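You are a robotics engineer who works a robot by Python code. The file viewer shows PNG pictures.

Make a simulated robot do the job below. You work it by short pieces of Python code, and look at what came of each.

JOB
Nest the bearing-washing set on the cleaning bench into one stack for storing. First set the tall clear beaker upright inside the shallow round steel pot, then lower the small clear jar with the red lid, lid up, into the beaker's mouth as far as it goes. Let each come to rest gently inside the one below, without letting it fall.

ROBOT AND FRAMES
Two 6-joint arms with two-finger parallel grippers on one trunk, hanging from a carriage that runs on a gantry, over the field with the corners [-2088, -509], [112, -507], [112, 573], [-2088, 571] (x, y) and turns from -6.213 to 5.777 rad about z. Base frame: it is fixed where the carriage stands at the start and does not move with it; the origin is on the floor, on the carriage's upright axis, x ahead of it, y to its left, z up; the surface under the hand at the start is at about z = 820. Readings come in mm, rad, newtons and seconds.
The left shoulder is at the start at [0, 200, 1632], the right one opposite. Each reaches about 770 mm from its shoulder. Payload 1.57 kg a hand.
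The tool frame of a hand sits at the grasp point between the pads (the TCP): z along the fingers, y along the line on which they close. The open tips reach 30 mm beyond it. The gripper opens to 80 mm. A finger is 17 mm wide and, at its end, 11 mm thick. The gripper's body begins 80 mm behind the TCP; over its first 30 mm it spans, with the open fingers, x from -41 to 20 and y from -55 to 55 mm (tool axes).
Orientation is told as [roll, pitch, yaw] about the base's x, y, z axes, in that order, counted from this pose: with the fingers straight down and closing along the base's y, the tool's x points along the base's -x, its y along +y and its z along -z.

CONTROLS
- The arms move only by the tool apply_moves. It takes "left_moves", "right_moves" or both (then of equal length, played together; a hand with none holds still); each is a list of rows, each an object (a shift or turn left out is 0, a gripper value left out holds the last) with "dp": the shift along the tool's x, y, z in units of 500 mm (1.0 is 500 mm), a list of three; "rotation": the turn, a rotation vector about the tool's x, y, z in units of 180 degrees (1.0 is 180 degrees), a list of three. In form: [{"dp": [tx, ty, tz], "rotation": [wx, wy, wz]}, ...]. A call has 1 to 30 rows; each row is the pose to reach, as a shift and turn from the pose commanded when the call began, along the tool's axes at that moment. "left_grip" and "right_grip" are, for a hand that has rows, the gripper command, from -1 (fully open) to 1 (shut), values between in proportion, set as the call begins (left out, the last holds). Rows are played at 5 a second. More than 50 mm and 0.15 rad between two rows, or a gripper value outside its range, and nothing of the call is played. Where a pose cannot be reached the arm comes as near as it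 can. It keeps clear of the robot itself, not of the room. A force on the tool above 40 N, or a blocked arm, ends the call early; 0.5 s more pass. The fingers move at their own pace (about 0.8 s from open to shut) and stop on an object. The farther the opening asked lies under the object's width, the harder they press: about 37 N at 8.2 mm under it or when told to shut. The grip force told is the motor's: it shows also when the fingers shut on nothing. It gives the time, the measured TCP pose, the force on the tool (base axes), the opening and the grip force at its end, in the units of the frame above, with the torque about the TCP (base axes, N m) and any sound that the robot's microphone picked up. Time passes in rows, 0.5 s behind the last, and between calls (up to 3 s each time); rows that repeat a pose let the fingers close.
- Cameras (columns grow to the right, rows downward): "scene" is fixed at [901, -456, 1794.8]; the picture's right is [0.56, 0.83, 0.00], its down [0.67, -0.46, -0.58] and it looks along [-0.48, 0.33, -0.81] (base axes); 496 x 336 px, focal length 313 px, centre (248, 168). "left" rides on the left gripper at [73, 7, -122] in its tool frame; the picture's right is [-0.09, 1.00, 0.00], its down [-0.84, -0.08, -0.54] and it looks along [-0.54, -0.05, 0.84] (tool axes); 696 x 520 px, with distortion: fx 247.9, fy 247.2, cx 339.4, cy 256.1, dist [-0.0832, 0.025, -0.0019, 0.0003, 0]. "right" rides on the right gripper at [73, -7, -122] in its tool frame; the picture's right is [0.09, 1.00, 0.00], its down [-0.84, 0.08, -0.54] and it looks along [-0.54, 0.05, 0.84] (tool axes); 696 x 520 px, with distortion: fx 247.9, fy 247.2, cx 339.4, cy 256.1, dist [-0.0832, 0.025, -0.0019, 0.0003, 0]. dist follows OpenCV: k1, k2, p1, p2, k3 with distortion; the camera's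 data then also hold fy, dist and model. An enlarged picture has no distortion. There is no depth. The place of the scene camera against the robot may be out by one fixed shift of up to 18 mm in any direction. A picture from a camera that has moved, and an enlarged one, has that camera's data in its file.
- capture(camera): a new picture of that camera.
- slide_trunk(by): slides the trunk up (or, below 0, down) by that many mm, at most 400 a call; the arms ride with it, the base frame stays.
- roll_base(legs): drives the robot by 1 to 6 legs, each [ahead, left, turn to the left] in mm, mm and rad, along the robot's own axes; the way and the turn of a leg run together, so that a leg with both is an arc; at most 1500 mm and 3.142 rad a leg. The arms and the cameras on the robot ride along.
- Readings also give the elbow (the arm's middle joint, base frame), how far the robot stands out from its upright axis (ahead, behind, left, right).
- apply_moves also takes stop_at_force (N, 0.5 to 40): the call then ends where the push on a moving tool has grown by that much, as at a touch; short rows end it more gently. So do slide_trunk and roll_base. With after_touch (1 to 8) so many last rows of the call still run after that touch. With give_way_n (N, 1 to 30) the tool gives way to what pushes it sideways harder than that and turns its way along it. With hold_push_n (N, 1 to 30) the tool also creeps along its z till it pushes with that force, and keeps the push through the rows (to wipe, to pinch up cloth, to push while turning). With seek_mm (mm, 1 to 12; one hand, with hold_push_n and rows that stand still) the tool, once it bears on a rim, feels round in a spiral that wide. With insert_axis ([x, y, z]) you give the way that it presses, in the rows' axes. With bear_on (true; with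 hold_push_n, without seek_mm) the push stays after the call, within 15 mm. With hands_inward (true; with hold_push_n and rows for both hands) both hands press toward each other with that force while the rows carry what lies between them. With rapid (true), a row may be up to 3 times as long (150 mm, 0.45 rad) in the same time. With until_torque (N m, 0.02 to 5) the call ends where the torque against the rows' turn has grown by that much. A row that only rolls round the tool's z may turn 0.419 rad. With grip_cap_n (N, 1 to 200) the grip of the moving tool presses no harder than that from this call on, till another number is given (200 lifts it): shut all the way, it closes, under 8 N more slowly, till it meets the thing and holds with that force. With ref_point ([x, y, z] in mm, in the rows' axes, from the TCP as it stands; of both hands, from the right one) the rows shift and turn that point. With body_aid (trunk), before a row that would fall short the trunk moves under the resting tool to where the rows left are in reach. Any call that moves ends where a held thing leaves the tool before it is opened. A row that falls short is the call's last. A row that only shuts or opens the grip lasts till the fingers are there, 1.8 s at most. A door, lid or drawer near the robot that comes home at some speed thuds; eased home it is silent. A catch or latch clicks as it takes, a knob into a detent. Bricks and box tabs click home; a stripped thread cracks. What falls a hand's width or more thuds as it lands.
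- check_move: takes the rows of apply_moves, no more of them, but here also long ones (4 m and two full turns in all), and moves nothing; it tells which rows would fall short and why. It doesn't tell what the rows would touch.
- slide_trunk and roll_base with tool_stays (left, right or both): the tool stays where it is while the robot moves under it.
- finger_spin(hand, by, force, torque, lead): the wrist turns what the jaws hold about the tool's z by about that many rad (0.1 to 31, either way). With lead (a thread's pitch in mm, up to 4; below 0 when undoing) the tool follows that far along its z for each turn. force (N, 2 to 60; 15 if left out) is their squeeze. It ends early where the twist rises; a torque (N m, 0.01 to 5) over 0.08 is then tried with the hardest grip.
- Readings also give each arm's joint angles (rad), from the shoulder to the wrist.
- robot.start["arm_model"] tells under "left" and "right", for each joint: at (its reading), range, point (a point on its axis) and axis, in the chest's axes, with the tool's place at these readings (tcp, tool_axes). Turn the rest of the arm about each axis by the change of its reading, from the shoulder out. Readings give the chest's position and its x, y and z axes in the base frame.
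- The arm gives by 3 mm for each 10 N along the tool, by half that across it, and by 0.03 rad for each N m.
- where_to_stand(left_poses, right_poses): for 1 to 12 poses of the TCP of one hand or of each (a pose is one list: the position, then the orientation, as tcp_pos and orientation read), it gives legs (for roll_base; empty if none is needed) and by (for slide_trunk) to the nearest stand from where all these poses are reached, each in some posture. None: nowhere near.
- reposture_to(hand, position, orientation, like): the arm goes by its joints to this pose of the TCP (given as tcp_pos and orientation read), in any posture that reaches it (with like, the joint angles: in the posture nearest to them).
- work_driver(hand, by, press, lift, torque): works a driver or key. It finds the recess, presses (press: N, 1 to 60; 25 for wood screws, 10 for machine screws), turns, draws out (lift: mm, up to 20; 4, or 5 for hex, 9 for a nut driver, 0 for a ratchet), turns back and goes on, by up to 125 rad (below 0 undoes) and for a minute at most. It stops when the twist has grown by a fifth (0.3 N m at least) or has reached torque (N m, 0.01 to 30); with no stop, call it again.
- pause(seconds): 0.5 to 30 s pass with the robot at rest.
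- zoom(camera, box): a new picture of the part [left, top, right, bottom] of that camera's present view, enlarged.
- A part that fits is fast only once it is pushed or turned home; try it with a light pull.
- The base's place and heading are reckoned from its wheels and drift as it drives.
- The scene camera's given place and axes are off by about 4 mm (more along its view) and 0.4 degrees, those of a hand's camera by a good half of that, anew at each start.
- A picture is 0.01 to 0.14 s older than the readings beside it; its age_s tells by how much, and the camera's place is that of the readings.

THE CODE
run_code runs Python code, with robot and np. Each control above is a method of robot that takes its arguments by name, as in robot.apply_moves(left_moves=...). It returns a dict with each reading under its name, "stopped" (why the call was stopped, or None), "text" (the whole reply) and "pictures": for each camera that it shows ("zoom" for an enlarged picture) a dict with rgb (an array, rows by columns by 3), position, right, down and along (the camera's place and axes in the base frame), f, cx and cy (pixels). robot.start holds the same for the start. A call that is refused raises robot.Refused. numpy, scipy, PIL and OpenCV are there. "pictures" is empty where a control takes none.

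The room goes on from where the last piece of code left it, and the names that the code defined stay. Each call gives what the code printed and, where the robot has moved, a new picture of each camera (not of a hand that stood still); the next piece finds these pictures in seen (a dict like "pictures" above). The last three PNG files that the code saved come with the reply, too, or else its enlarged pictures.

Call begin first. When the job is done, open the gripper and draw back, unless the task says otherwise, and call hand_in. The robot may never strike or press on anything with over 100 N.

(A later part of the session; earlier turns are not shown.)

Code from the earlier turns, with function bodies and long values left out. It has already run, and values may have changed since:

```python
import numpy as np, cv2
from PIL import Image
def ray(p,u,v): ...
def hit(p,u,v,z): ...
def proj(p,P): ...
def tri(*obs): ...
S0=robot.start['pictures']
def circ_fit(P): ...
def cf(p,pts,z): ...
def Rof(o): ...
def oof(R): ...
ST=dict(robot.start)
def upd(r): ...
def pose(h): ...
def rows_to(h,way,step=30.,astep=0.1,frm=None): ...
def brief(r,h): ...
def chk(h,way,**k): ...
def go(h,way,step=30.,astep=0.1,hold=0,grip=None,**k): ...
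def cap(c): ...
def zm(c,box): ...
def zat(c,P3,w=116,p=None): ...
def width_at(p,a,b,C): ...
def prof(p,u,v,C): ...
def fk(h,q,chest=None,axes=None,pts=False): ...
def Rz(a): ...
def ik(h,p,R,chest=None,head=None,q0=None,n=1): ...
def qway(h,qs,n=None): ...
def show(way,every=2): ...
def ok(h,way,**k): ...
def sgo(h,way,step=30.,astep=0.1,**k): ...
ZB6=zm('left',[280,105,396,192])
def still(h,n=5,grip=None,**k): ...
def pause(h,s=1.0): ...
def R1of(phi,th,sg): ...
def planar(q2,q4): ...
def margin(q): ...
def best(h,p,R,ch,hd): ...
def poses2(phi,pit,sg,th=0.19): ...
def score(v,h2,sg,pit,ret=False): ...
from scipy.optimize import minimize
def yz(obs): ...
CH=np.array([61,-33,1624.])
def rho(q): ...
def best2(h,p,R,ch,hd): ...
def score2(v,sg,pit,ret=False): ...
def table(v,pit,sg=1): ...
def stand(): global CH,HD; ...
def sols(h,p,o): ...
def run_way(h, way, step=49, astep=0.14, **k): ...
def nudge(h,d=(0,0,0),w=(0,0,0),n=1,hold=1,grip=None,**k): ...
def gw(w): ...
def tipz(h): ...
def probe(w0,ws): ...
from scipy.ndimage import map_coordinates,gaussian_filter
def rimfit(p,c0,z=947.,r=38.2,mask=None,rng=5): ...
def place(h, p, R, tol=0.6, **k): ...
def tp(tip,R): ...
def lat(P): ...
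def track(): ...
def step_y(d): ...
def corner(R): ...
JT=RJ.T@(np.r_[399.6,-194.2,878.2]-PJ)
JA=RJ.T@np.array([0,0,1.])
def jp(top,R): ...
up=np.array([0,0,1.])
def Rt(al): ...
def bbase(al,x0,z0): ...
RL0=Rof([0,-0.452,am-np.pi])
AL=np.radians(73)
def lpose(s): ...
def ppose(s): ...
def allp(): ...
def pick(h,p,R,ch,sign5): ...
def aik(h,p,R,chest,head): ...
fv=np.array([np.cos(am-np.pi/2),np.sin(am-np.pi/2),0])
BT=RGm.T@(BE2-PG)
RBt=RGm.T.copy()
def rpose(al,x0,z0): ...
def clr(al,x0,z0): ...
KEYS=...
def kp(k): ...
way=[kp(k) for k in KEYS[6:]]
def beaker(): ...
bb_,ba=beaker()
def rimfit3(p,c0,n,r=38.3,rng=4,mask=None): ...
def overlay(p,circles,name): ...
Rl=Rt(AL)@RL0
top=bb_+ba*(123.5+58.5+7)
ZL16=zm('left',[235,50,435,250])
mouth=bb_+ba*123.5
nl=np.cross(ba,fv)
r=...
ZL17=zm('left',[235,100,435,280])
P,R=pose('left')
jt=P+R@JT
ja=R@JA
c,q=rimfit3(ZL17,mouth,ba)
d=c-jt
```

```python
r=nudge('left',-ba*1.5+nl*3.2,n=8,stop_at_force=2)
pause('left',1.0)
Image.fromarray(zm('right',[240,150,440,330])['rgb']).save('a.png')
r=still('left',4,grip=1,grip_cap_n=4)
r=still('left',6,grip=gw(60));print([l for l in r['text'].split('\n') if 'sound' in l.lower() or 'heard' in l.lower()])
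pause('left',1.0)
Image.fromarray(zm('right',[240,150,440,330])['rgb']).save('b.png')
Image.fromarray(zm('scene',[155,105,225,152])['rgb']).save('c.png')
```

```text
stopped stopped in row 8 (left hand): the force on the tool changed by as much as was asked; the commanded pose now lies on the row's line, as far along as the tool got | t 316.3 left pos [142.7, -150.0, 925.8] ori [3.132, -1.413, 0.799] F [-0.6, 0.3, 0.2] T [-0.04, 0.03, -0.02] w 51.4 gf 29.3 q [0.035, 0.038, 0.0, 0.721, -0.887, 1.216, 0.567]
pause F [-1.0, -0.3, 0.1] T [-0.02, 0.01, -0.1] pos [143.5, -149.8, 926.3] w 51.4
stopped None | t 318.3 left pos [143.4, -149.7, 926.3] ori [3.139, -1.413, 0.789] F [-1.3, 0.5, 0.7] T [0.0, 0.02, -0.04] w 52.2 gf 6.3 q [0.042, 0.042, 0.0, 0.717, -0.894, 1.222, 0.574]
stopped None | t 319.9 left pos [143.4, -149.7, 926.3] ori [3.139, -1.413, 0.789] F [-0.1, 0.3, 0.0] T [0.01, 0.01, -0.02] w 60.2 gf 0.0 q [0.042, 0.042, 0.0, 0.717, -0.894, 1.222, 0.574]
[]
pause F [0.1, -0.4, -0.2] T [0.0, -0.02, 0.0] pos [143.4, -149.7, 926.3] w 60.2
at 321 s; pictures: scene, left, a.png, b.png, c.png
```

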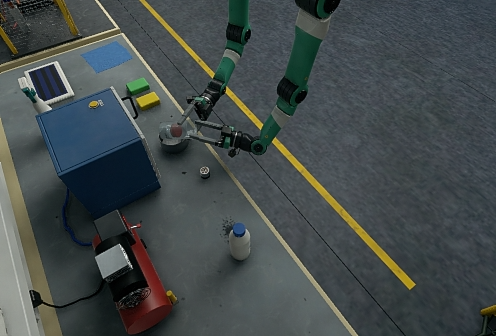

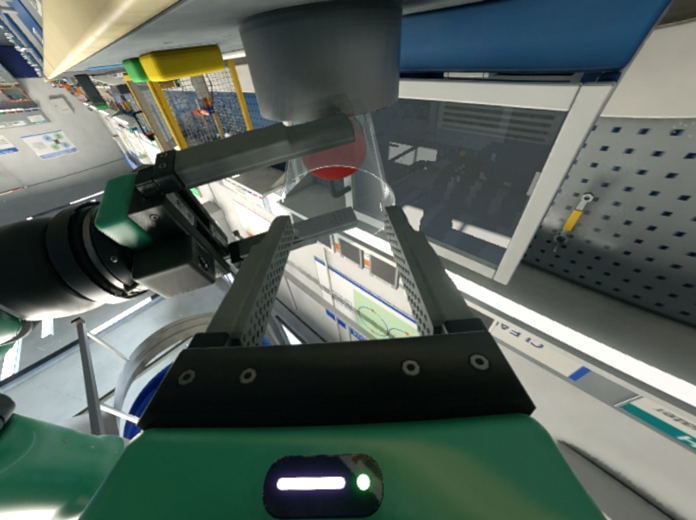

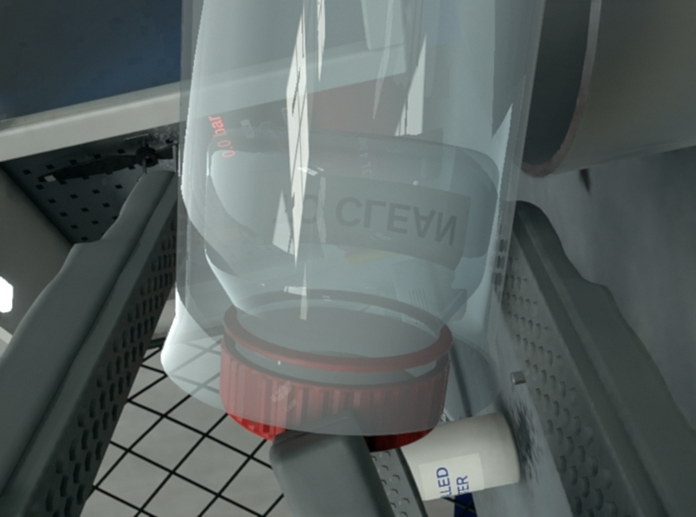

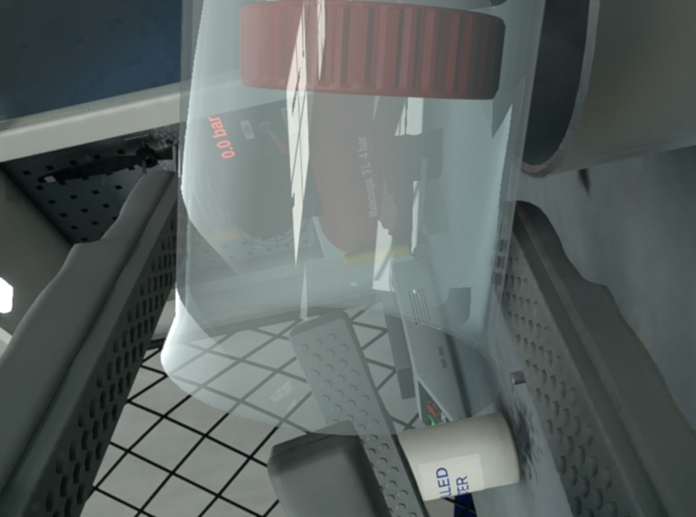

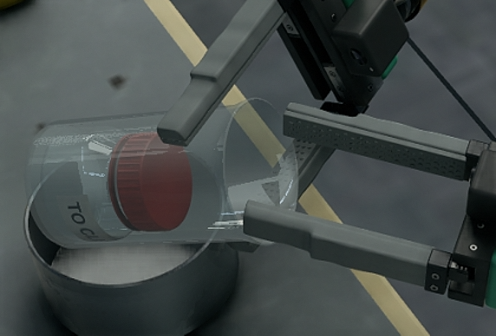

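```python
print(r['text'][-300:])
r=nudge('left',ba*70,n=8,stop_at_force=4)
ZR18=zm('right',[230,0,470,180])
bb_,ba=beaker()
overlay(ZR18,[(bb_,ba,35,(255,255,0)),(bb_+ba*62.5,ba,26.3,(0,255,0))],'a.png')
Image.fromarray(ZR18['rgb']).save('b.png')
```

```text
left joints allow a turn about the tool's z of: [3.491, -2.443]
trunk travel left (down, up): [-385.0, 251.0]
robot x, y, heading: [89.1, 185.1, -1.558]
stands out: [404.0, 94.0, 265.0, 285.0]
chest position: [92.2, 189.8, 1386.8]
chest axes: [[0.008, -1.0, 0.0], [1.0, 0.008, 0.0], [0.0, 0.0, 1.0]]
stopped None | t 324.2 left pos [191.5, -101.4, 945.7] ori [3.143, -1.415, 0.786] F [0.8, -0.4, 0.5] T [-0.02, 0.01, 0.0] w 60.2 gf 0.1 q [0.384, -0.171, 0.0, 1.08, -1.201, 1.367, 0.84]
at 324 s; pictures: scene, left, a.png, b.png
```

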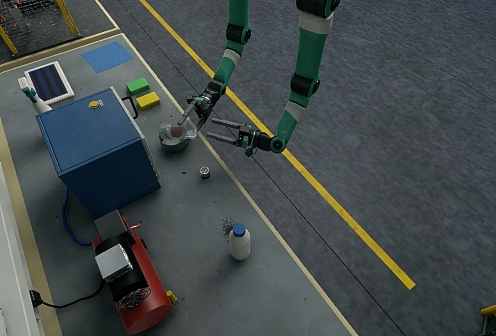

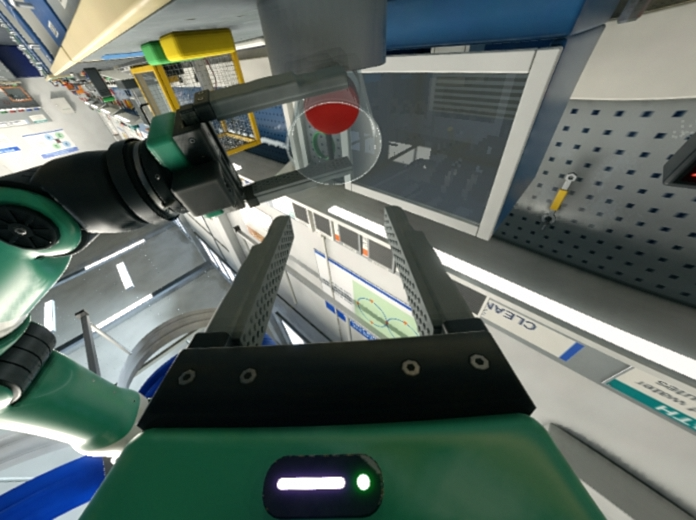

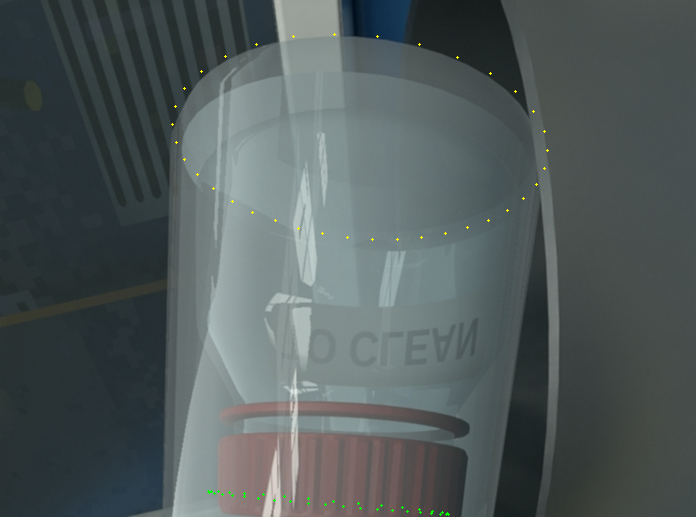

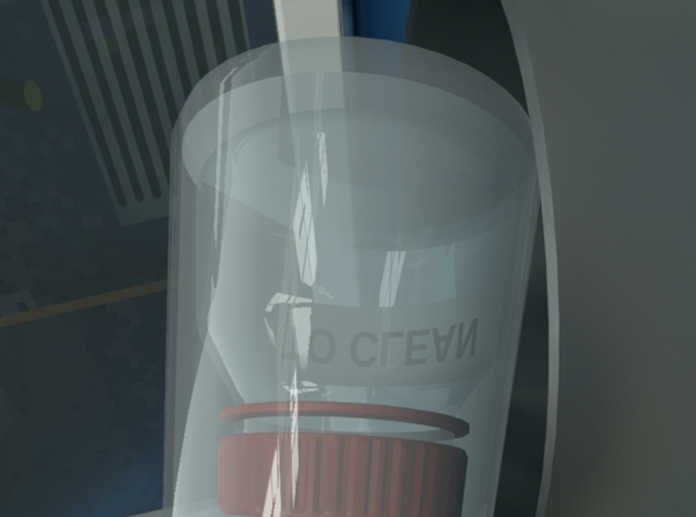

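```python
def sounds(r):
    L=[l for l in r['text'].split('\n') if any(k in l.lower() for k in('sound','heard','thud','click','micro'))]
    if L: print('SOUND',L)
r=sgo('right',[kp(k) for k in KEYS[8:11][::-1]],step=2,astep=.011,stop_at_force=3.5);sounds(r)
Image.fromarray(zm('right',[230,10,470,210])['rgb']).save('a.png')
if not r['stopped']:
    r=sgo('right',[kp(k) for k in KEYS[5:8][::-1]],step=2,astep=.012,stop_at_force=3.5);sounds(r)
ZR19=zm('right',[230,10,470,210]);Image.fromarray(ZR19['rgb']).save('b.png')
Image.fromarray(zm('scene',[145,105,215,155])['rgb']).save('c.png')
```

```text
stopped None | t 329.0 right pos [88.4, -181.2, 923.4] ori [-1.419, -0.505, 0.476] F [-0.5, -0.1, -1.7] T [0.05, 0.0, 0.0] w 70.5 gf 21.3 q [-0.414, -0.127, 0.0, 1.269, -0.421, 0.321, -0.675]
stopped None | t 334.0 right pos [84.8, -187.2, 928.6] ori [-1.312, -0.747, 0.421] F [-0.8, 0.3, -0.7] T [0.01, -0.01, 0.02] w 70.5 gf 21.4 q [-0.33, -0.134, 0.0, 1.361, -1.051, 0.295, 0.176]
at 334 s; pictures: scene, right, a.png, b.png, c.png
```

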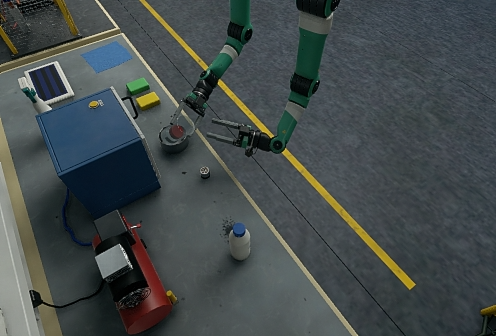

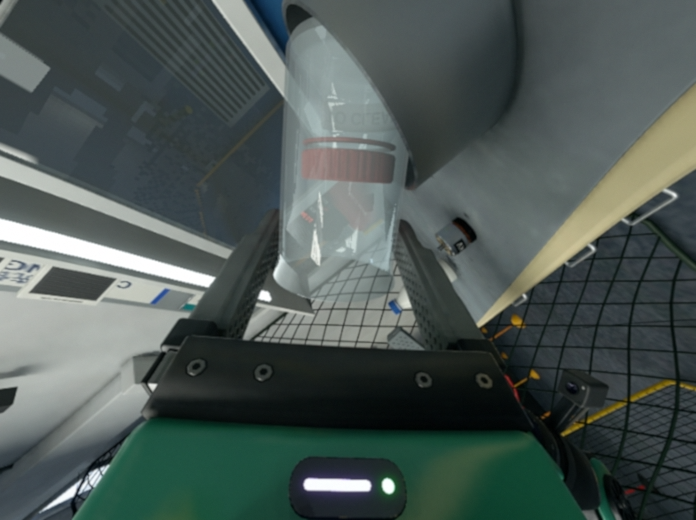

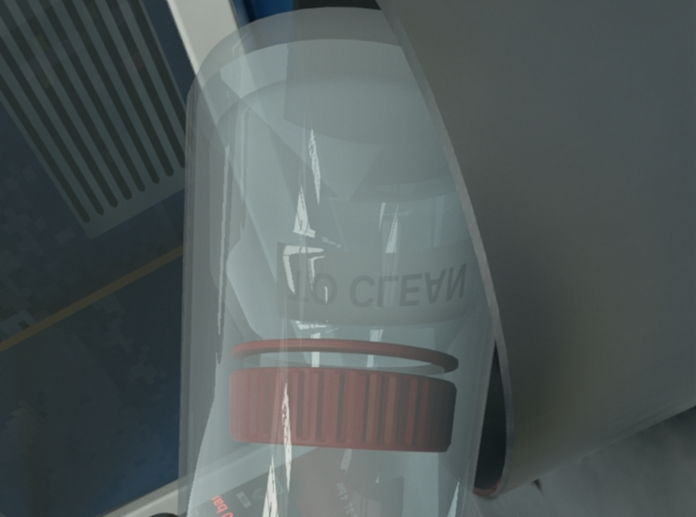

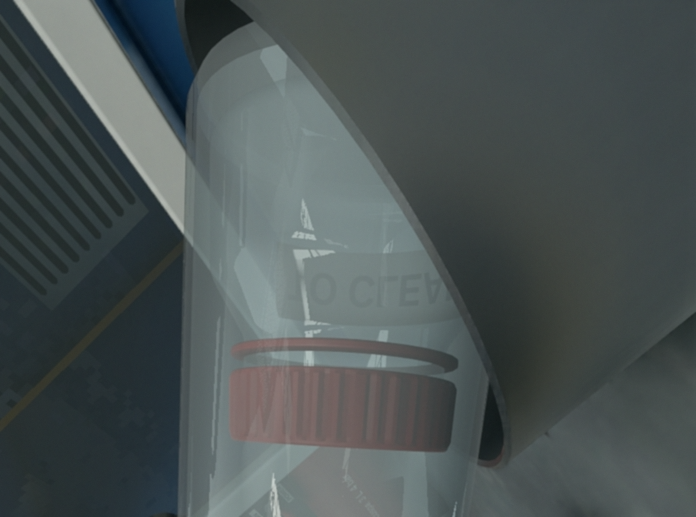

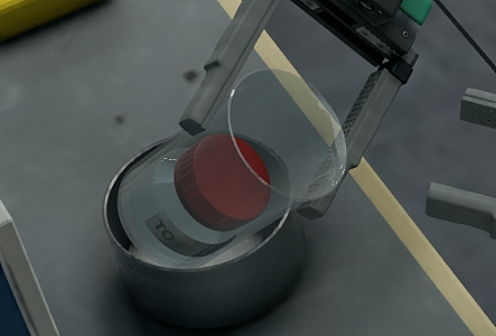

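```python
r=sgo('right',[kp(k) for k in KEYS[2:5][::-1]],step=3,astep=.018,stop_at_force=3.5);sounds(r)
if not r['stopped']:
    r=sgo('right',[kp(k) for k in KEYS[0:2][::-1]],step=3,astep=.018,hold=1,stop_at_force=3.5);sounds(r)
bb_,ba=beaker();print(bb_,np.round(ba,3).tolist())
if not r['stopped']:
    r=nudge('right',[0,0,-9],n=15,stop_at_force=2.8);sounds(r)
pause('right',1.5)
bb_,ba=beaker();print(bb_,np.round(ba,3).tolist())
```

```text
stopped None | t 339.6 right pos [66.1, -203.2, 937.8] ori [-0.928, -1.131, 0.094] F [0.1, -0.2, -1.6] T [0.04, 0.01, -0.01] w 70.5 gf 21.9 q [-0.147, -0.096, 0.0, 1.435, -1.686, 0.518, 1.194]
stopped None | t 344.2 right pos [46.5, -224.2, 929.9] ori [0.037, -1.309, -0.823] F [-0.3, 0.0, -1.1] T [0.03, 0.01, -0.01] w 70.5 gf 21.9 q [0.005, 0.023, 0.0, 1.271, -1.656, 0.754, 1.449]
[  57.3 -233.9  827.4] [-0.01, -0.001, 1.0]
stopped stopped in row 8 (right hand): the force on the tool changed by as much as was asked; the commanded pose now lies on the row's line, as far along as the tool got | t 346.3 right pos [47.6, -222.5, 927.7] ori [0.032, -1.311, -0.819] F [-0.3, 0.4, 1.4] T [-0.05, 0.01, 0.0] w 70.5 gf 21.8 q [0.003, 0.024, 0.0, 1.258, -1.646, 0.752, 1.433]
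pause F [-0.6, 0.2, 1.0] T [0.01, 0.01, -0.01] pos [47.5, -222.5, 927.7] w 70.5
[  58.3 -232.4  825.2] [-0.01, 0.001, 1.0]
at 348 s; pictures: scene, right
```

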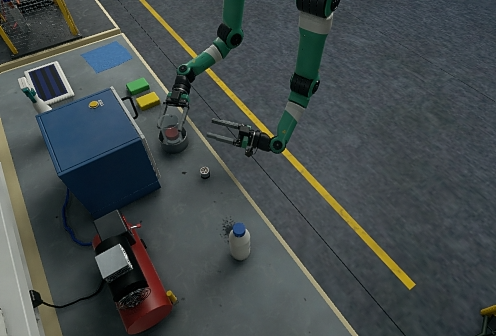

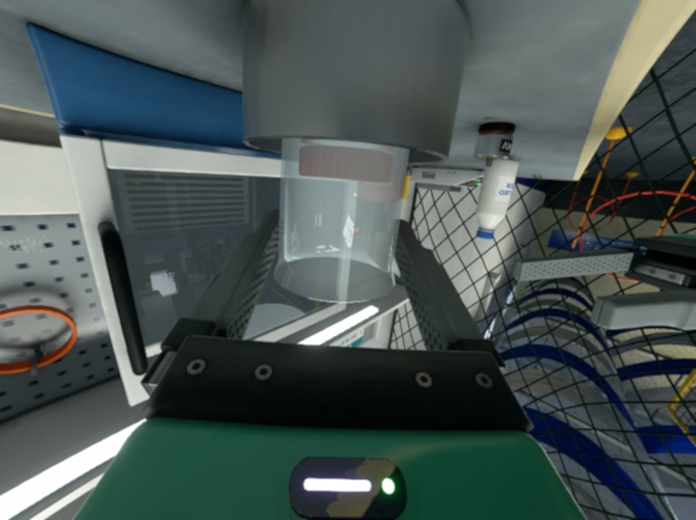

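```python
r=still('right',3,grip=1,grip_cap_n=6)
r=still('right',6,grip=-1);sounds(r)
r=nudge('right',-fv*75+[0,0,2],n=15,stop_at_force=3);sounds(r)
ZR20=zm('right',[230,20,450,270])
Image.fromarray(ZR20['rgb'][::-1,::-1]).save('a.png')
Image.fromarray(zm('scene',[140,105,210,160])['rgb']).save('b.png')
```

```text
stopped None | t 348.4 right pos [46.7, -223.9, 925.9] ori [0.025, -1.31, -0.812] F [-0.6, -0.2, 0.1] T [0.02, 0.05, -0.02] w 70.8 gf 8.5 q [0.0, 0.026, 0.0, 1.257, -1.648, 0.749, 1.433]
stopped None | t 350.0 right pos [46.7, -224.0, 925.8] ori [0.025, -1.31, -0.812] F [-0.2, 0.6, 0.0] T [-0.02, 0.02, 0.01] w 80.0 gf 0.0 q [0.0, 0.026, 0.0, 1.257, -1.648, 0.749, 1.433]
stopped None | t 353.5 right pos [-6.1, -170.0, 929.5] ori [0.026, -1.312, -0.814] F [0.3, -0.9, 0.9] T [-0.01, 0.0, -0.01] w 80.0 gf 0.0 q [0.255, -0.136, 0.0, 1.442, -1.712, 0.993, 1.426]
at 354 s; pictures: scene, right, a.png, b.png
```

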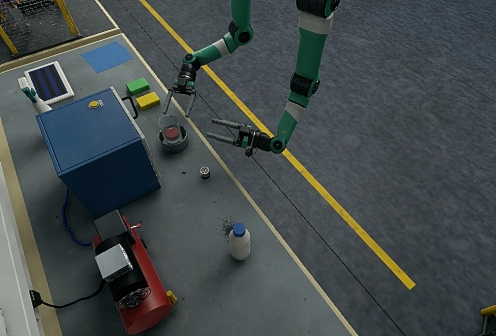

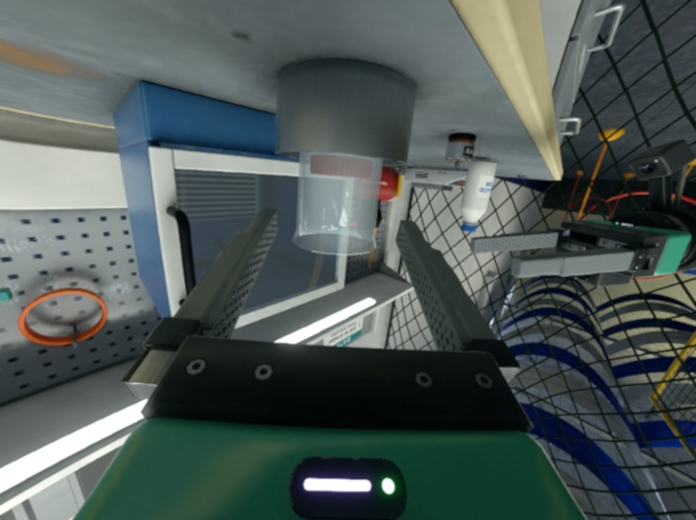

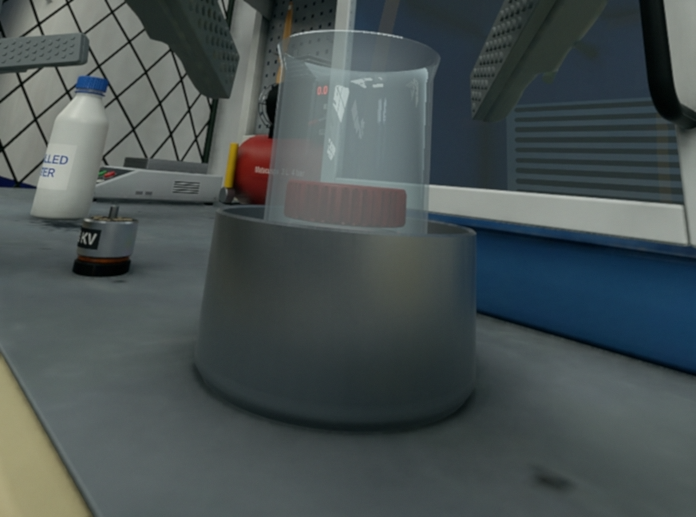

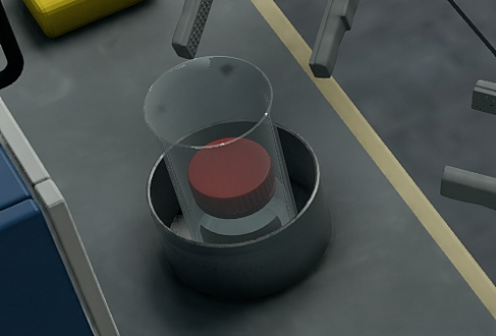

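```python
fl=[(141,170),(170,113),(250,75),(345,64),(440,76),(495,105),(510,135)]
fl2=[(480,180),(400,218),(310,231),(220,222),(165,198)]
for zz in(824,826,828,830): print(zz,cf(ZB6,fl+fl2,zz),cf(ZB6,fl,zz))
print('outer base',cf(ZB6,[(129,165),(160,100),(250,52),(350,35),(450,50),(505,100),(521,138),(400,232),(310,246),(220,238)],820))
H,W=ZR20['rgb'].shape[:2]
print('lid top',[prof(ZR20,W-1-u,H-1-v,[58,-232.5]) for u,v in[(288,184),(406,191)]],'rim',[prof(ZR20,W-1-u,H-1-v,[58,-232.5]) for u,v in[(277,45),(441,60)]],'pot',[prof(ZR20,W-1-u,H-1-v,[58,-232.5]) for u,v in[(216,209),(476,233)]])
r=nudge('right',-fv*45+[0,0,30],n=5)
r=upd(robot.slide_trunk(by=235));stand();print(CH,ST['left_tcp_pos'],ST['right_tcp_pos'])
```

```text
824 (array([ 413.9, -339.2]), np.float64(29.981789069132347), np.float64(1.3891227291764534)) (array([ 413.7, -343.4]), np.float64(32.64756710312811), np.float64(0.3176012901553291))
826 (array([ 414.1, -335.2]), np.float64(29.4954664564993), np.float64(1.3665903248102422)) (array([ 413.8, -339.4]), np.float64(32.11800397088786), np.float64(0.31244960661664695))
828 (array([ 414.2, -331.2]), np.float64(29.009143843853906), np.float64(1.3440579204440242)) (array([ 413.9, -335.3]), np.float64(31.58844083864015), np.float64(0.3072979230780004))
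830 (array([ 414.3, -327.2]), np.float64(28.522821231213893), np.float64(1.3215255160778028)) (array([ 414.1, -331.3]), np.float64(31.05887770639677), np.float64(0.30214623953934494))
outer base (array([ 413.6, -347. ]), np.float64(35.42115635059047), np.float64(0.7260377631259721))
lid top [(24.6, 887.1), (-27.6, 888.4)] rim [(37.3, 948.8), (-41.3, 947.7)] pot [(53.4, 875.0), (-57.1, 874.7)]
stopped None | t 355.0 right pos [-37.0, -138.7, 958.9] ori [0.026, -1.309, -0.811] F [-0.5, -0.5, 0.6] T [0.0, 0.03, 0.01] w 80.0 gf 0.1 q [0.459, -0.232, 0.0, 1.662, -1.798, 1.213, 1.522]
[  91.2  190.1 1619.4] [189.7, -103.3, 1180.3] [-37.5, -138.3, 1194.1]
at 358 s; pictures: scene, right, left
```

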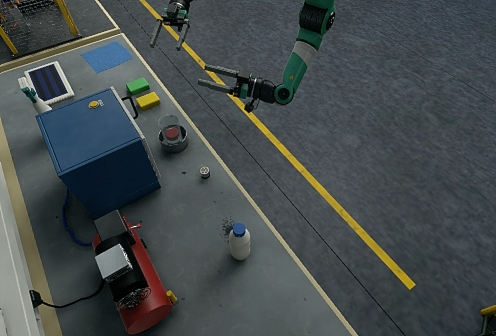

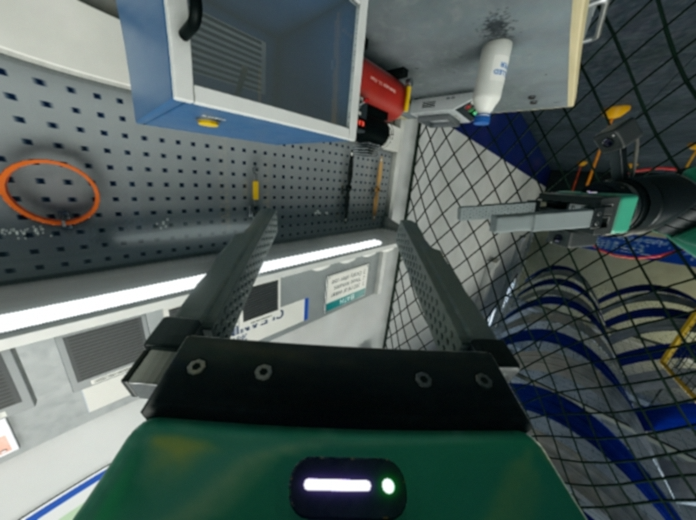

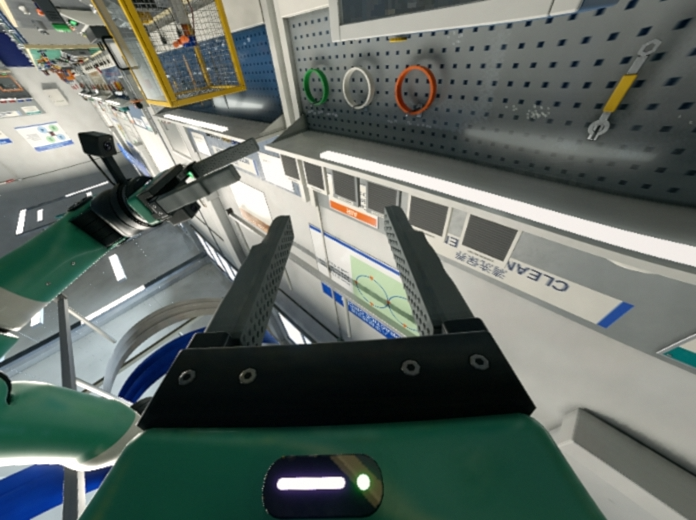

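```python
qS=[1.45,-0.1,0,2.0,0,-0.7,0]
w=qway('right',[qS]);print('min z',min(p[2] for p,R in w),'min y',min(p[1] for p,R in w))
p,R=fk('right',qS)
r=upd(robot.reposture_to(hand='right',position=list(map(float,p)),orientation=list(map(float,oof(R))),like=qS));brief(r,'right')
CT=np.array([0,-20,CH[2]]);BF=np.array([58.,-232.5,947.]);aT=np.arctan2(BF[1]+20,BF[0]-200)
RT1=Rof([0,-0.55,aT]);qT=[q for q in aik('left',tp(BF+[0,0,95],RT1),RT1,CT,HD) if margin(q)>0 and q[5]<0][0];print(aT,np.round(qT,2).tolist())
w=qway('left',[qT]);show(w,4)
p,R=fk('left',qT)
r=upd(robot.reposture_to(hand='left',position=list(map(float,p)),orientation=list(map(float,oof(R))),like=list(map(float,qT))));brief(r,'left')
r=still('left',5,grip=0.95,grip_cap_n=200)
```

```text
min z 1215.5516298569341 min y -195.15833743576778
stopped None | t 361.0 right pos [-551.2, 131.9, 1277.8] ori [-0.005, -1.2, -3.01] F [0.4, -0.9, 0.3] T [-0.01, 0.0, -0.03] w 80.0 gf 0.0 q [1.456, -0.098, 0.0, 2.0, 0.005, -0.702, -0.007]
-2.159884117111272 [-0.59, -0.45, 0.0, 1.85, 0.01, -0.85, -0.01]
[ 193.3 -111.7 1180.2] [2.97, -1.43, 1.02] cam [ 268.4  -30.4 1090.9]
[ 209.1 -146.1 1178.8] [2.18, -1.45, 2.02] cam [ 272.7  -47.8 1098.1]
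[ 222.2 -163.2 1169.6] [1.21, -1.44, -3.13] cam [ 272.6  -48.1 1103. ]
[ 225.1 -160.9 1148.5] [0.55, -1.31, -2.36] cam [ 265.6  -31.9 1104.9]
[ 212.9 -136.5 1118.1] [0.28, -1.09, -2.09] cam [ 252.3   -0.4 1107. ]
[ 187.2  -86.4 1087.2] [0.13, -0.83, -2.05] cam [ 237.3   43.8 1115. ]
[ 157.9   -9.4 1067.6] [0.0, -0.55, -2.16] cam [ 227.9   95.4 1133.4]
[ 157.9   -9.4 1067.6] [0.0, -0.55, -2.16] cam [ 227.9   95.4 1133.4]
stopped None | t 364.1 left pos [158.0, -8.6, 1067.3] ori [0.005, -0.548, -2.16] F [-0.1, 0.3, 0.0] T [0.02, 0.01, 0.03] w 60.2 gf 0.1 q [-0.607, -0.457, 0.0, 1.855, -0.01, -0.852, 0.014]
stopped None | t 365.9 left pos [156.1, -8.9, 1067.2] ori [0.003, -0.548, -2.16] F [0.0, 0.2, 0.1] T [0.03, 0.05, 0.01] w 2.2 gf 0.0 q [-0.602, -0.454, 0.0, 1.854, -0.005, -0.853, 0.005]
at 366 s; pictures: scene, right, left
```

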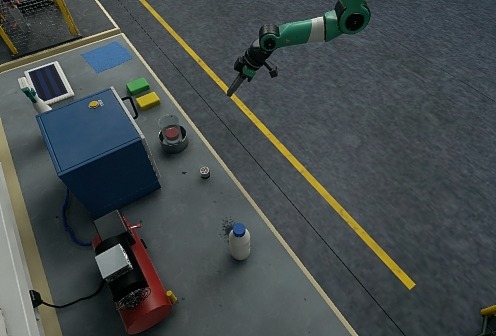

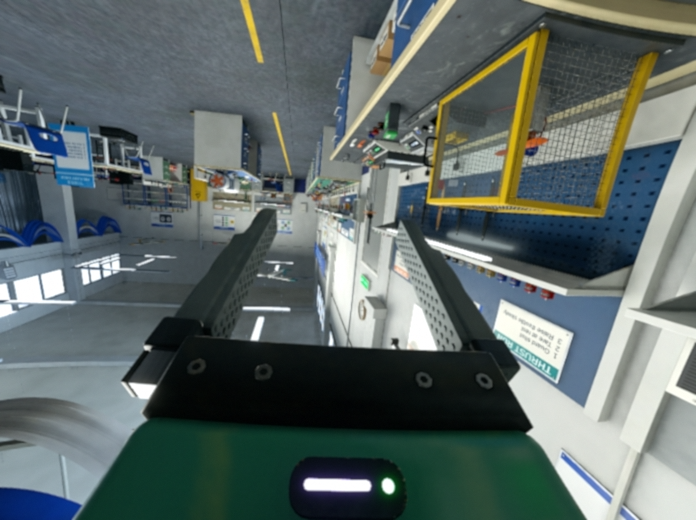

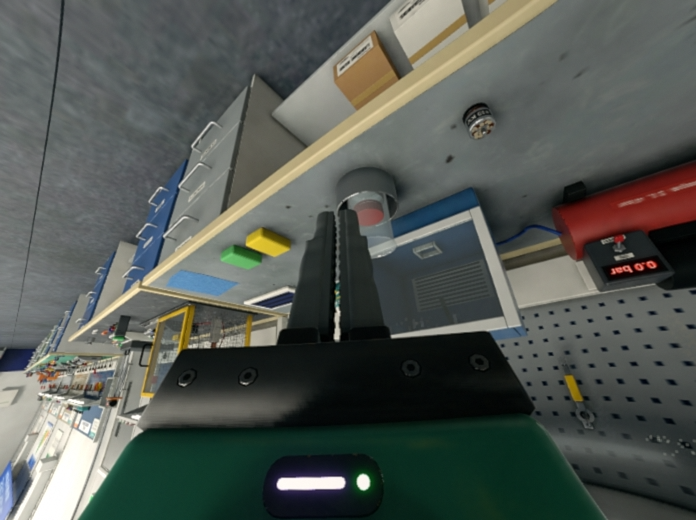

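```python
r=upd(robot.roll_base(legs=[[208,-93,0]]));stand();print(CH,ST['left_tcp_pos'],r['stopped'])
RT2=Rof([0,-0.36,aT])
r=sgo('left',[(tp(BF+[0,0,25],RT2),RT2)],step=10,hold=1)
Zf=zat('left',BF+[0,0,-20],w=200)
v,q=rimfit(Zf,BF,rng=7);print(v,q)
overlay(Zf,[(np.r_[v[:2],947],up,v[2],(255,255,0))],'a.png')
```

```text
[  -1.3  -18.6 1619.7] [65.6, -215.1, 1067.4] None
stopped None | t 369.6 left pos [63.5, -226.0, 1000.4] ori [0.003, -0.364, -2.163] F [-0.8, 0.5, -0.4] T [0.0, 0.0, -0.01] w 2.2 gf 0.1 q [-0.581, -0.253, 0.0, 1.496, 0.003, -0.88, -0.019]
[  58.4 -233.4   38.5] 0.6568560661809246
at 370 s; pictures: scene, right, left, a.png
```

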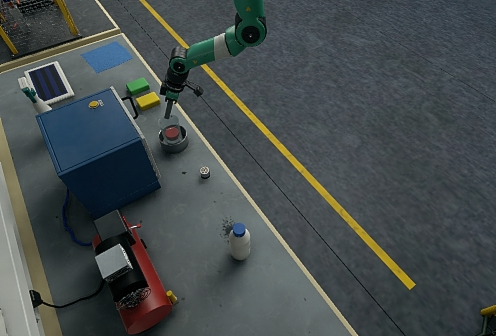

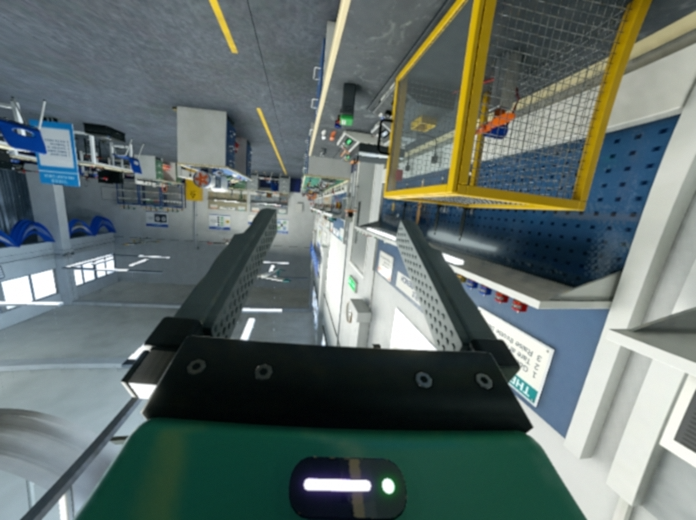

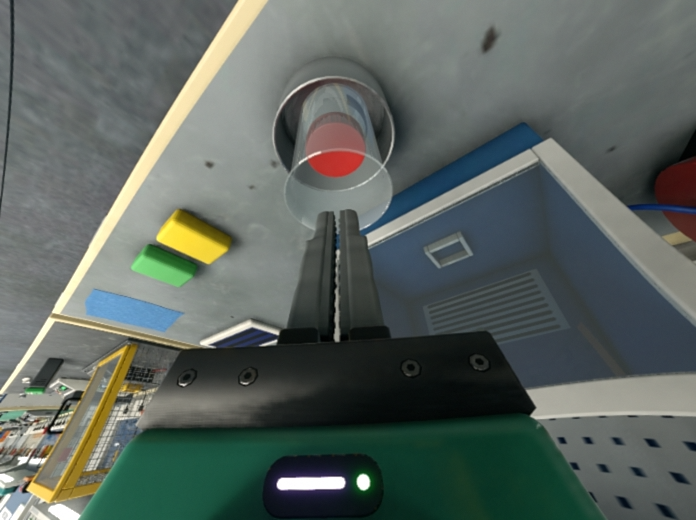

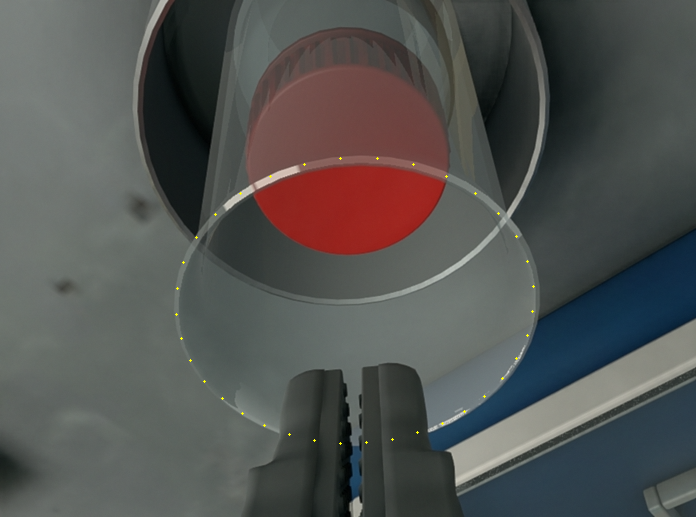

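```python
BF=np.r_[v[:2],947.];fT=np.array([np.cos(aT),np.sin(aT),0])
RT3=Rof([0,-0.26,aT]);RT4=Rof([0,-0.1,aT])
r=sgo('left',[(tp(BF+[0,0,-10],RT3),RT3),(tp(BF+[0,0,-50]+fT*2,RT4),RT4)],step=5,astep=.03,stop_at_force=2.5)
if not r['stopped']:
    r=nudge('left',[0,0,-17],n=22,stop_at_force=3);sounds(r)
pause('left',1.5)
P,R=pose('left');print('lowest fingertip corner z',(P+corner(R))[2])
Zg=zat('left',BF+[0,0,-55],w=200)
```

```text
stopped None | t 373.2 left pos [59.0, -232.1, 927.4] ori [0.0, -0.093, -2.163] F [0.1, -0.3, 0.4] T [-0.01, 0.0, -0.01] w 2.2 gf 0.1 q [-0.585, 0.133, 0.0, 0.761, 0.002, -0.801, -0.016]
stopped stopped in row 12 (left hand): the force on the tool changed by as much as was asked; the commanded pose now lies on the row's line, as far along as the tool got | t 376.2 left pos [59.4, -232.4, 920.1] ori [0.001, -0.092, -2.162] F [0.5, 0.1, 1.8] T [0.04, -0.02, 0.0] w 2.2 gf 0.0 q [-0.583, 0.169, 0.0, 0.668, 0.002, -0.744, -0.016]
pause F [0.2, 0.2, 0.5] T [-0.01, -0.01, 0.01] pos [59.4, -232.4, 920.1] w 2.2
lowest fingertip corner z 889.4459880872824
at 378 s; pictures: scene, left, 421_zoom.png
```

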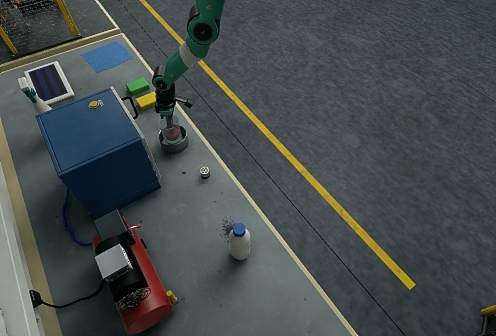

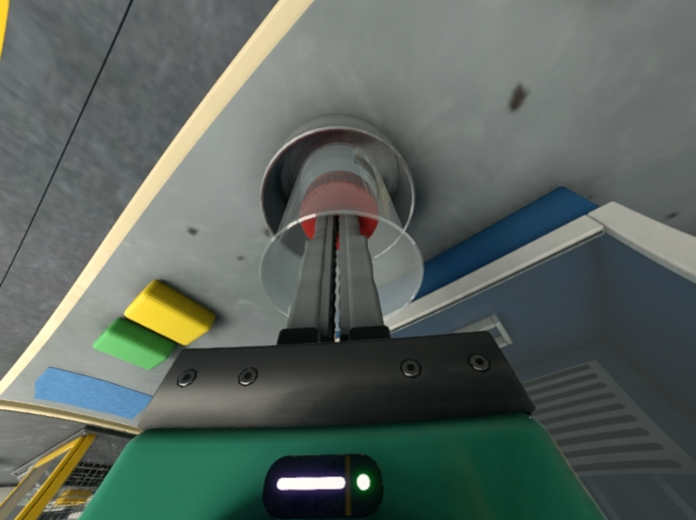

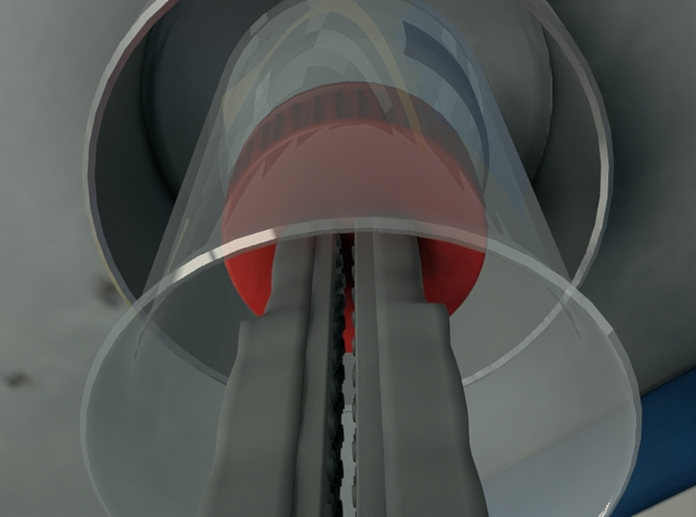

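```python
r=nudge('left',[0,0,-6],n=14,stop_at_force=6);sounds(r)
P,R=pose('left');print('lowest fingertip corner z',(P+corner(R))[2])
pause('left',1.0)
P,R=pose('left');print('lowest fingertip corner z',(P+corner(R))[2])
```

```text
stopped stopped in row 5 (left hand): the force on the tool changed by as much as was asked; the commanded pose now lies on the row's line, as far along as the tool got | t 379.2 left pos [59.3, -232.8, 920.0] ori [-0.001, -0.092, -2.161] F [0.2, 0.6, 2.0] T [0.03, -0.01, 0.01] w 2.2 gf 0.1 q [-0.583, 0.171, 0.0, 0.663, 0.002, -0.744, -0.017]
lowest fingertip corner z 889.3459880872825
pause F [-0.2, -1.0, 0.8] T [0.01, -0.02, 0.01] pos [59.8, -232.1, 920.2] w 2.2
lowest fingertip corner z 889.5234015937924
at 380 s; pictures: scene
```

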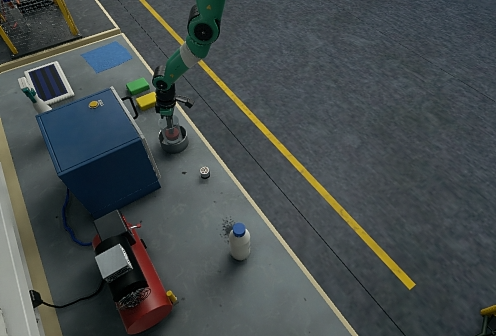

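```python
r=sgo('left',[(tp(BF+[0,0,-48]+fT*2,RT4),RT4),(tp(BF+[0,0,-10],RT3),RT3),(tp(BF+[0,0,25],RT2),RT2)],step=5,astep=.03,stop_at_force=3);sounds(r)
r=sgo('left',[(tp(BF+[0,0,100],RT1),RT1)],step=15)
r=still('left',5,grip=-1)
r=upd(robot.roll_base(legs=[[-170,70,0]]));print(r['stopped'],ST['left_tcp_pos'],ST['left_width'],ST['right_tcp_pos'],ST['right_width'])
pause('left',2.0)
Sf=cap('scene')
Image.fromarray(np.hstack([S0['scene']['rgb'][:, :360],Sf['rgb'][:, :360]])).resize((1440,672),Image.BICUBIC).save('a.png')
Image.fromarray(zm('scene',[135,105,225,185])['rgb']).save('b.png')
Image.fromarray(zat('left',BF+[0,0,-60],w=150)['rgb'][::-1,::-1]).save('c.png')
```

```text
stopped None | t 384.1 left pos [64.0, -223.6, 999.1] ori [-0.001, -0.361, -2.156] F [-0.6, 0.1, -0.1] T [0.02, 0.0, -0.01] w 2.2 gf 0.0 q [-0.583, -0.253, 0.0, 1.494, 0.007, -0.881, -0.014]
stopped None | t 385.7 left pos [66.1, -220.9, 1072.7] ori [-0.006, -0.55, -2.154] F [0.3, -0.1, 0.2] T [0.0, 0.01, 0.02] w 2.2 gf 0.1 q [-0.569, -0.452, 0.0, 1.874, 0.021, -0.873, -0.033]
stopped None | t 387.6 left pos [66.1, -220.9, 1072.6] ori [-0.005, -0.552, -2.156] F [-1.0, 0.0, 0.9] T [-0.02, -0.02, -0.01] w 79.7 gf 0.1 q [-0.569, -0.452, 0.0, 1.874, 0.021, -0.871, -0.033]
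None [134.6, -49.9, 1073.0] 79.7 [-574.7, 93.0, 1278.0] 80.0
pause F [0.6, -0.3, 0.1] T [0.0, 0.02, 0.03] pos [134.9, -49.5, 1073.0] w 79.7
at 391 s; pictures: scene, right, left, a.png, b.png, c.png
```

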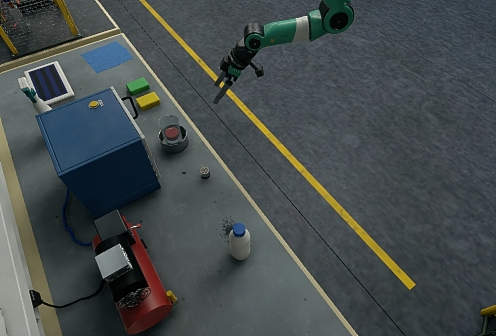

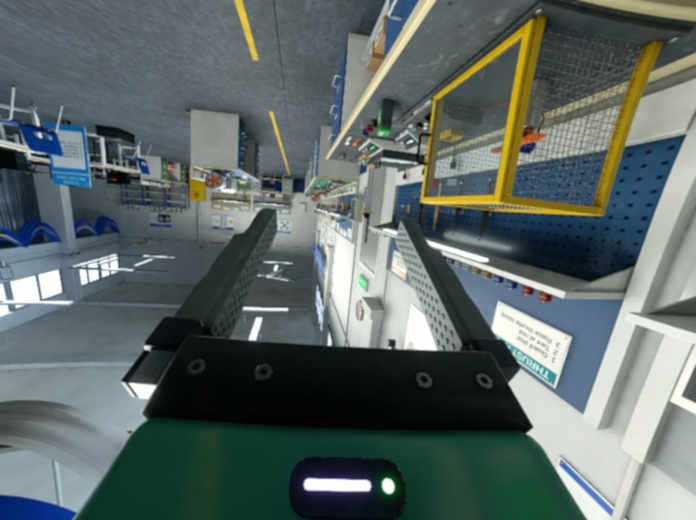

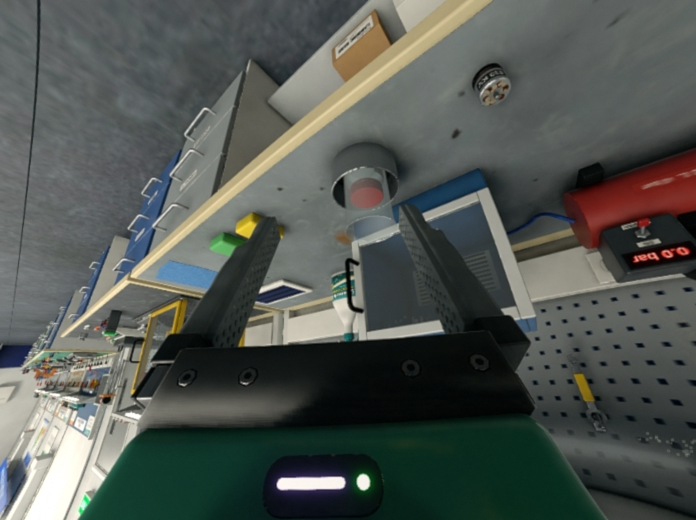

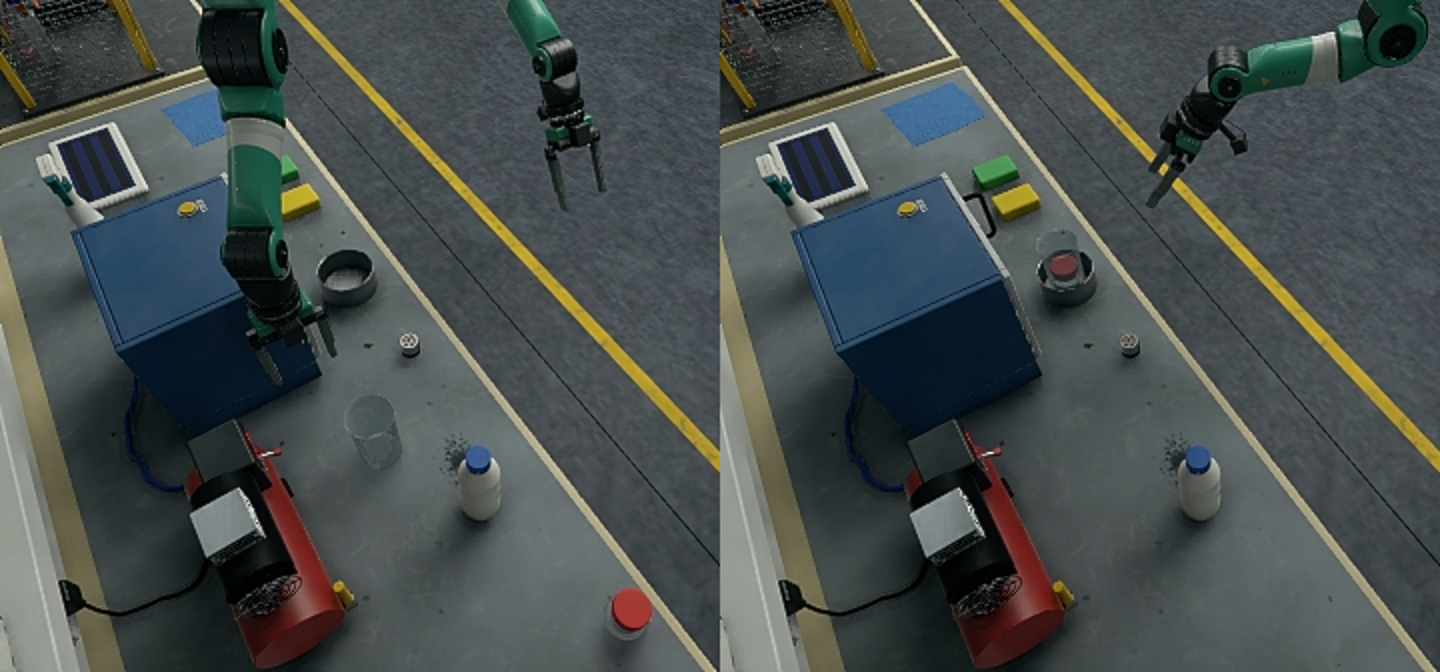

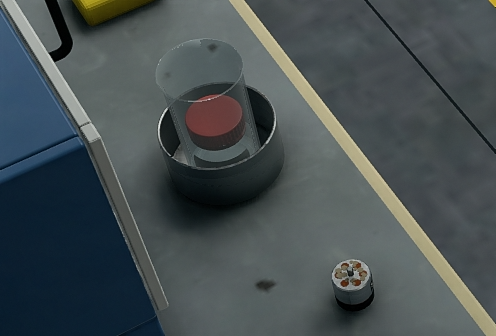

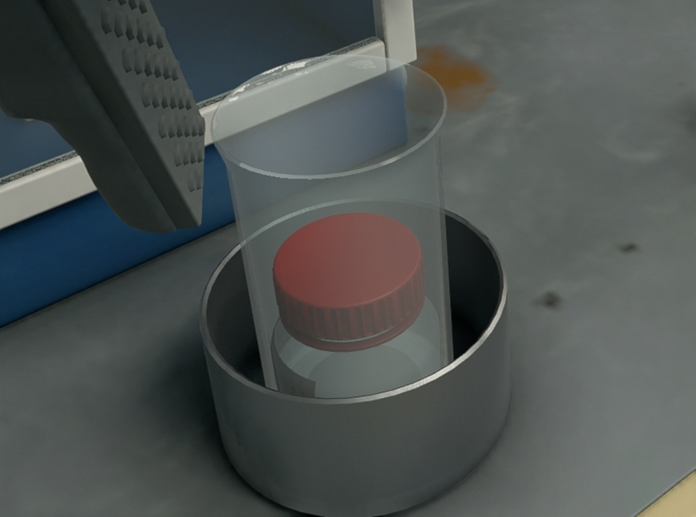

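Request:
hand_in()

```text
Handed in.
```

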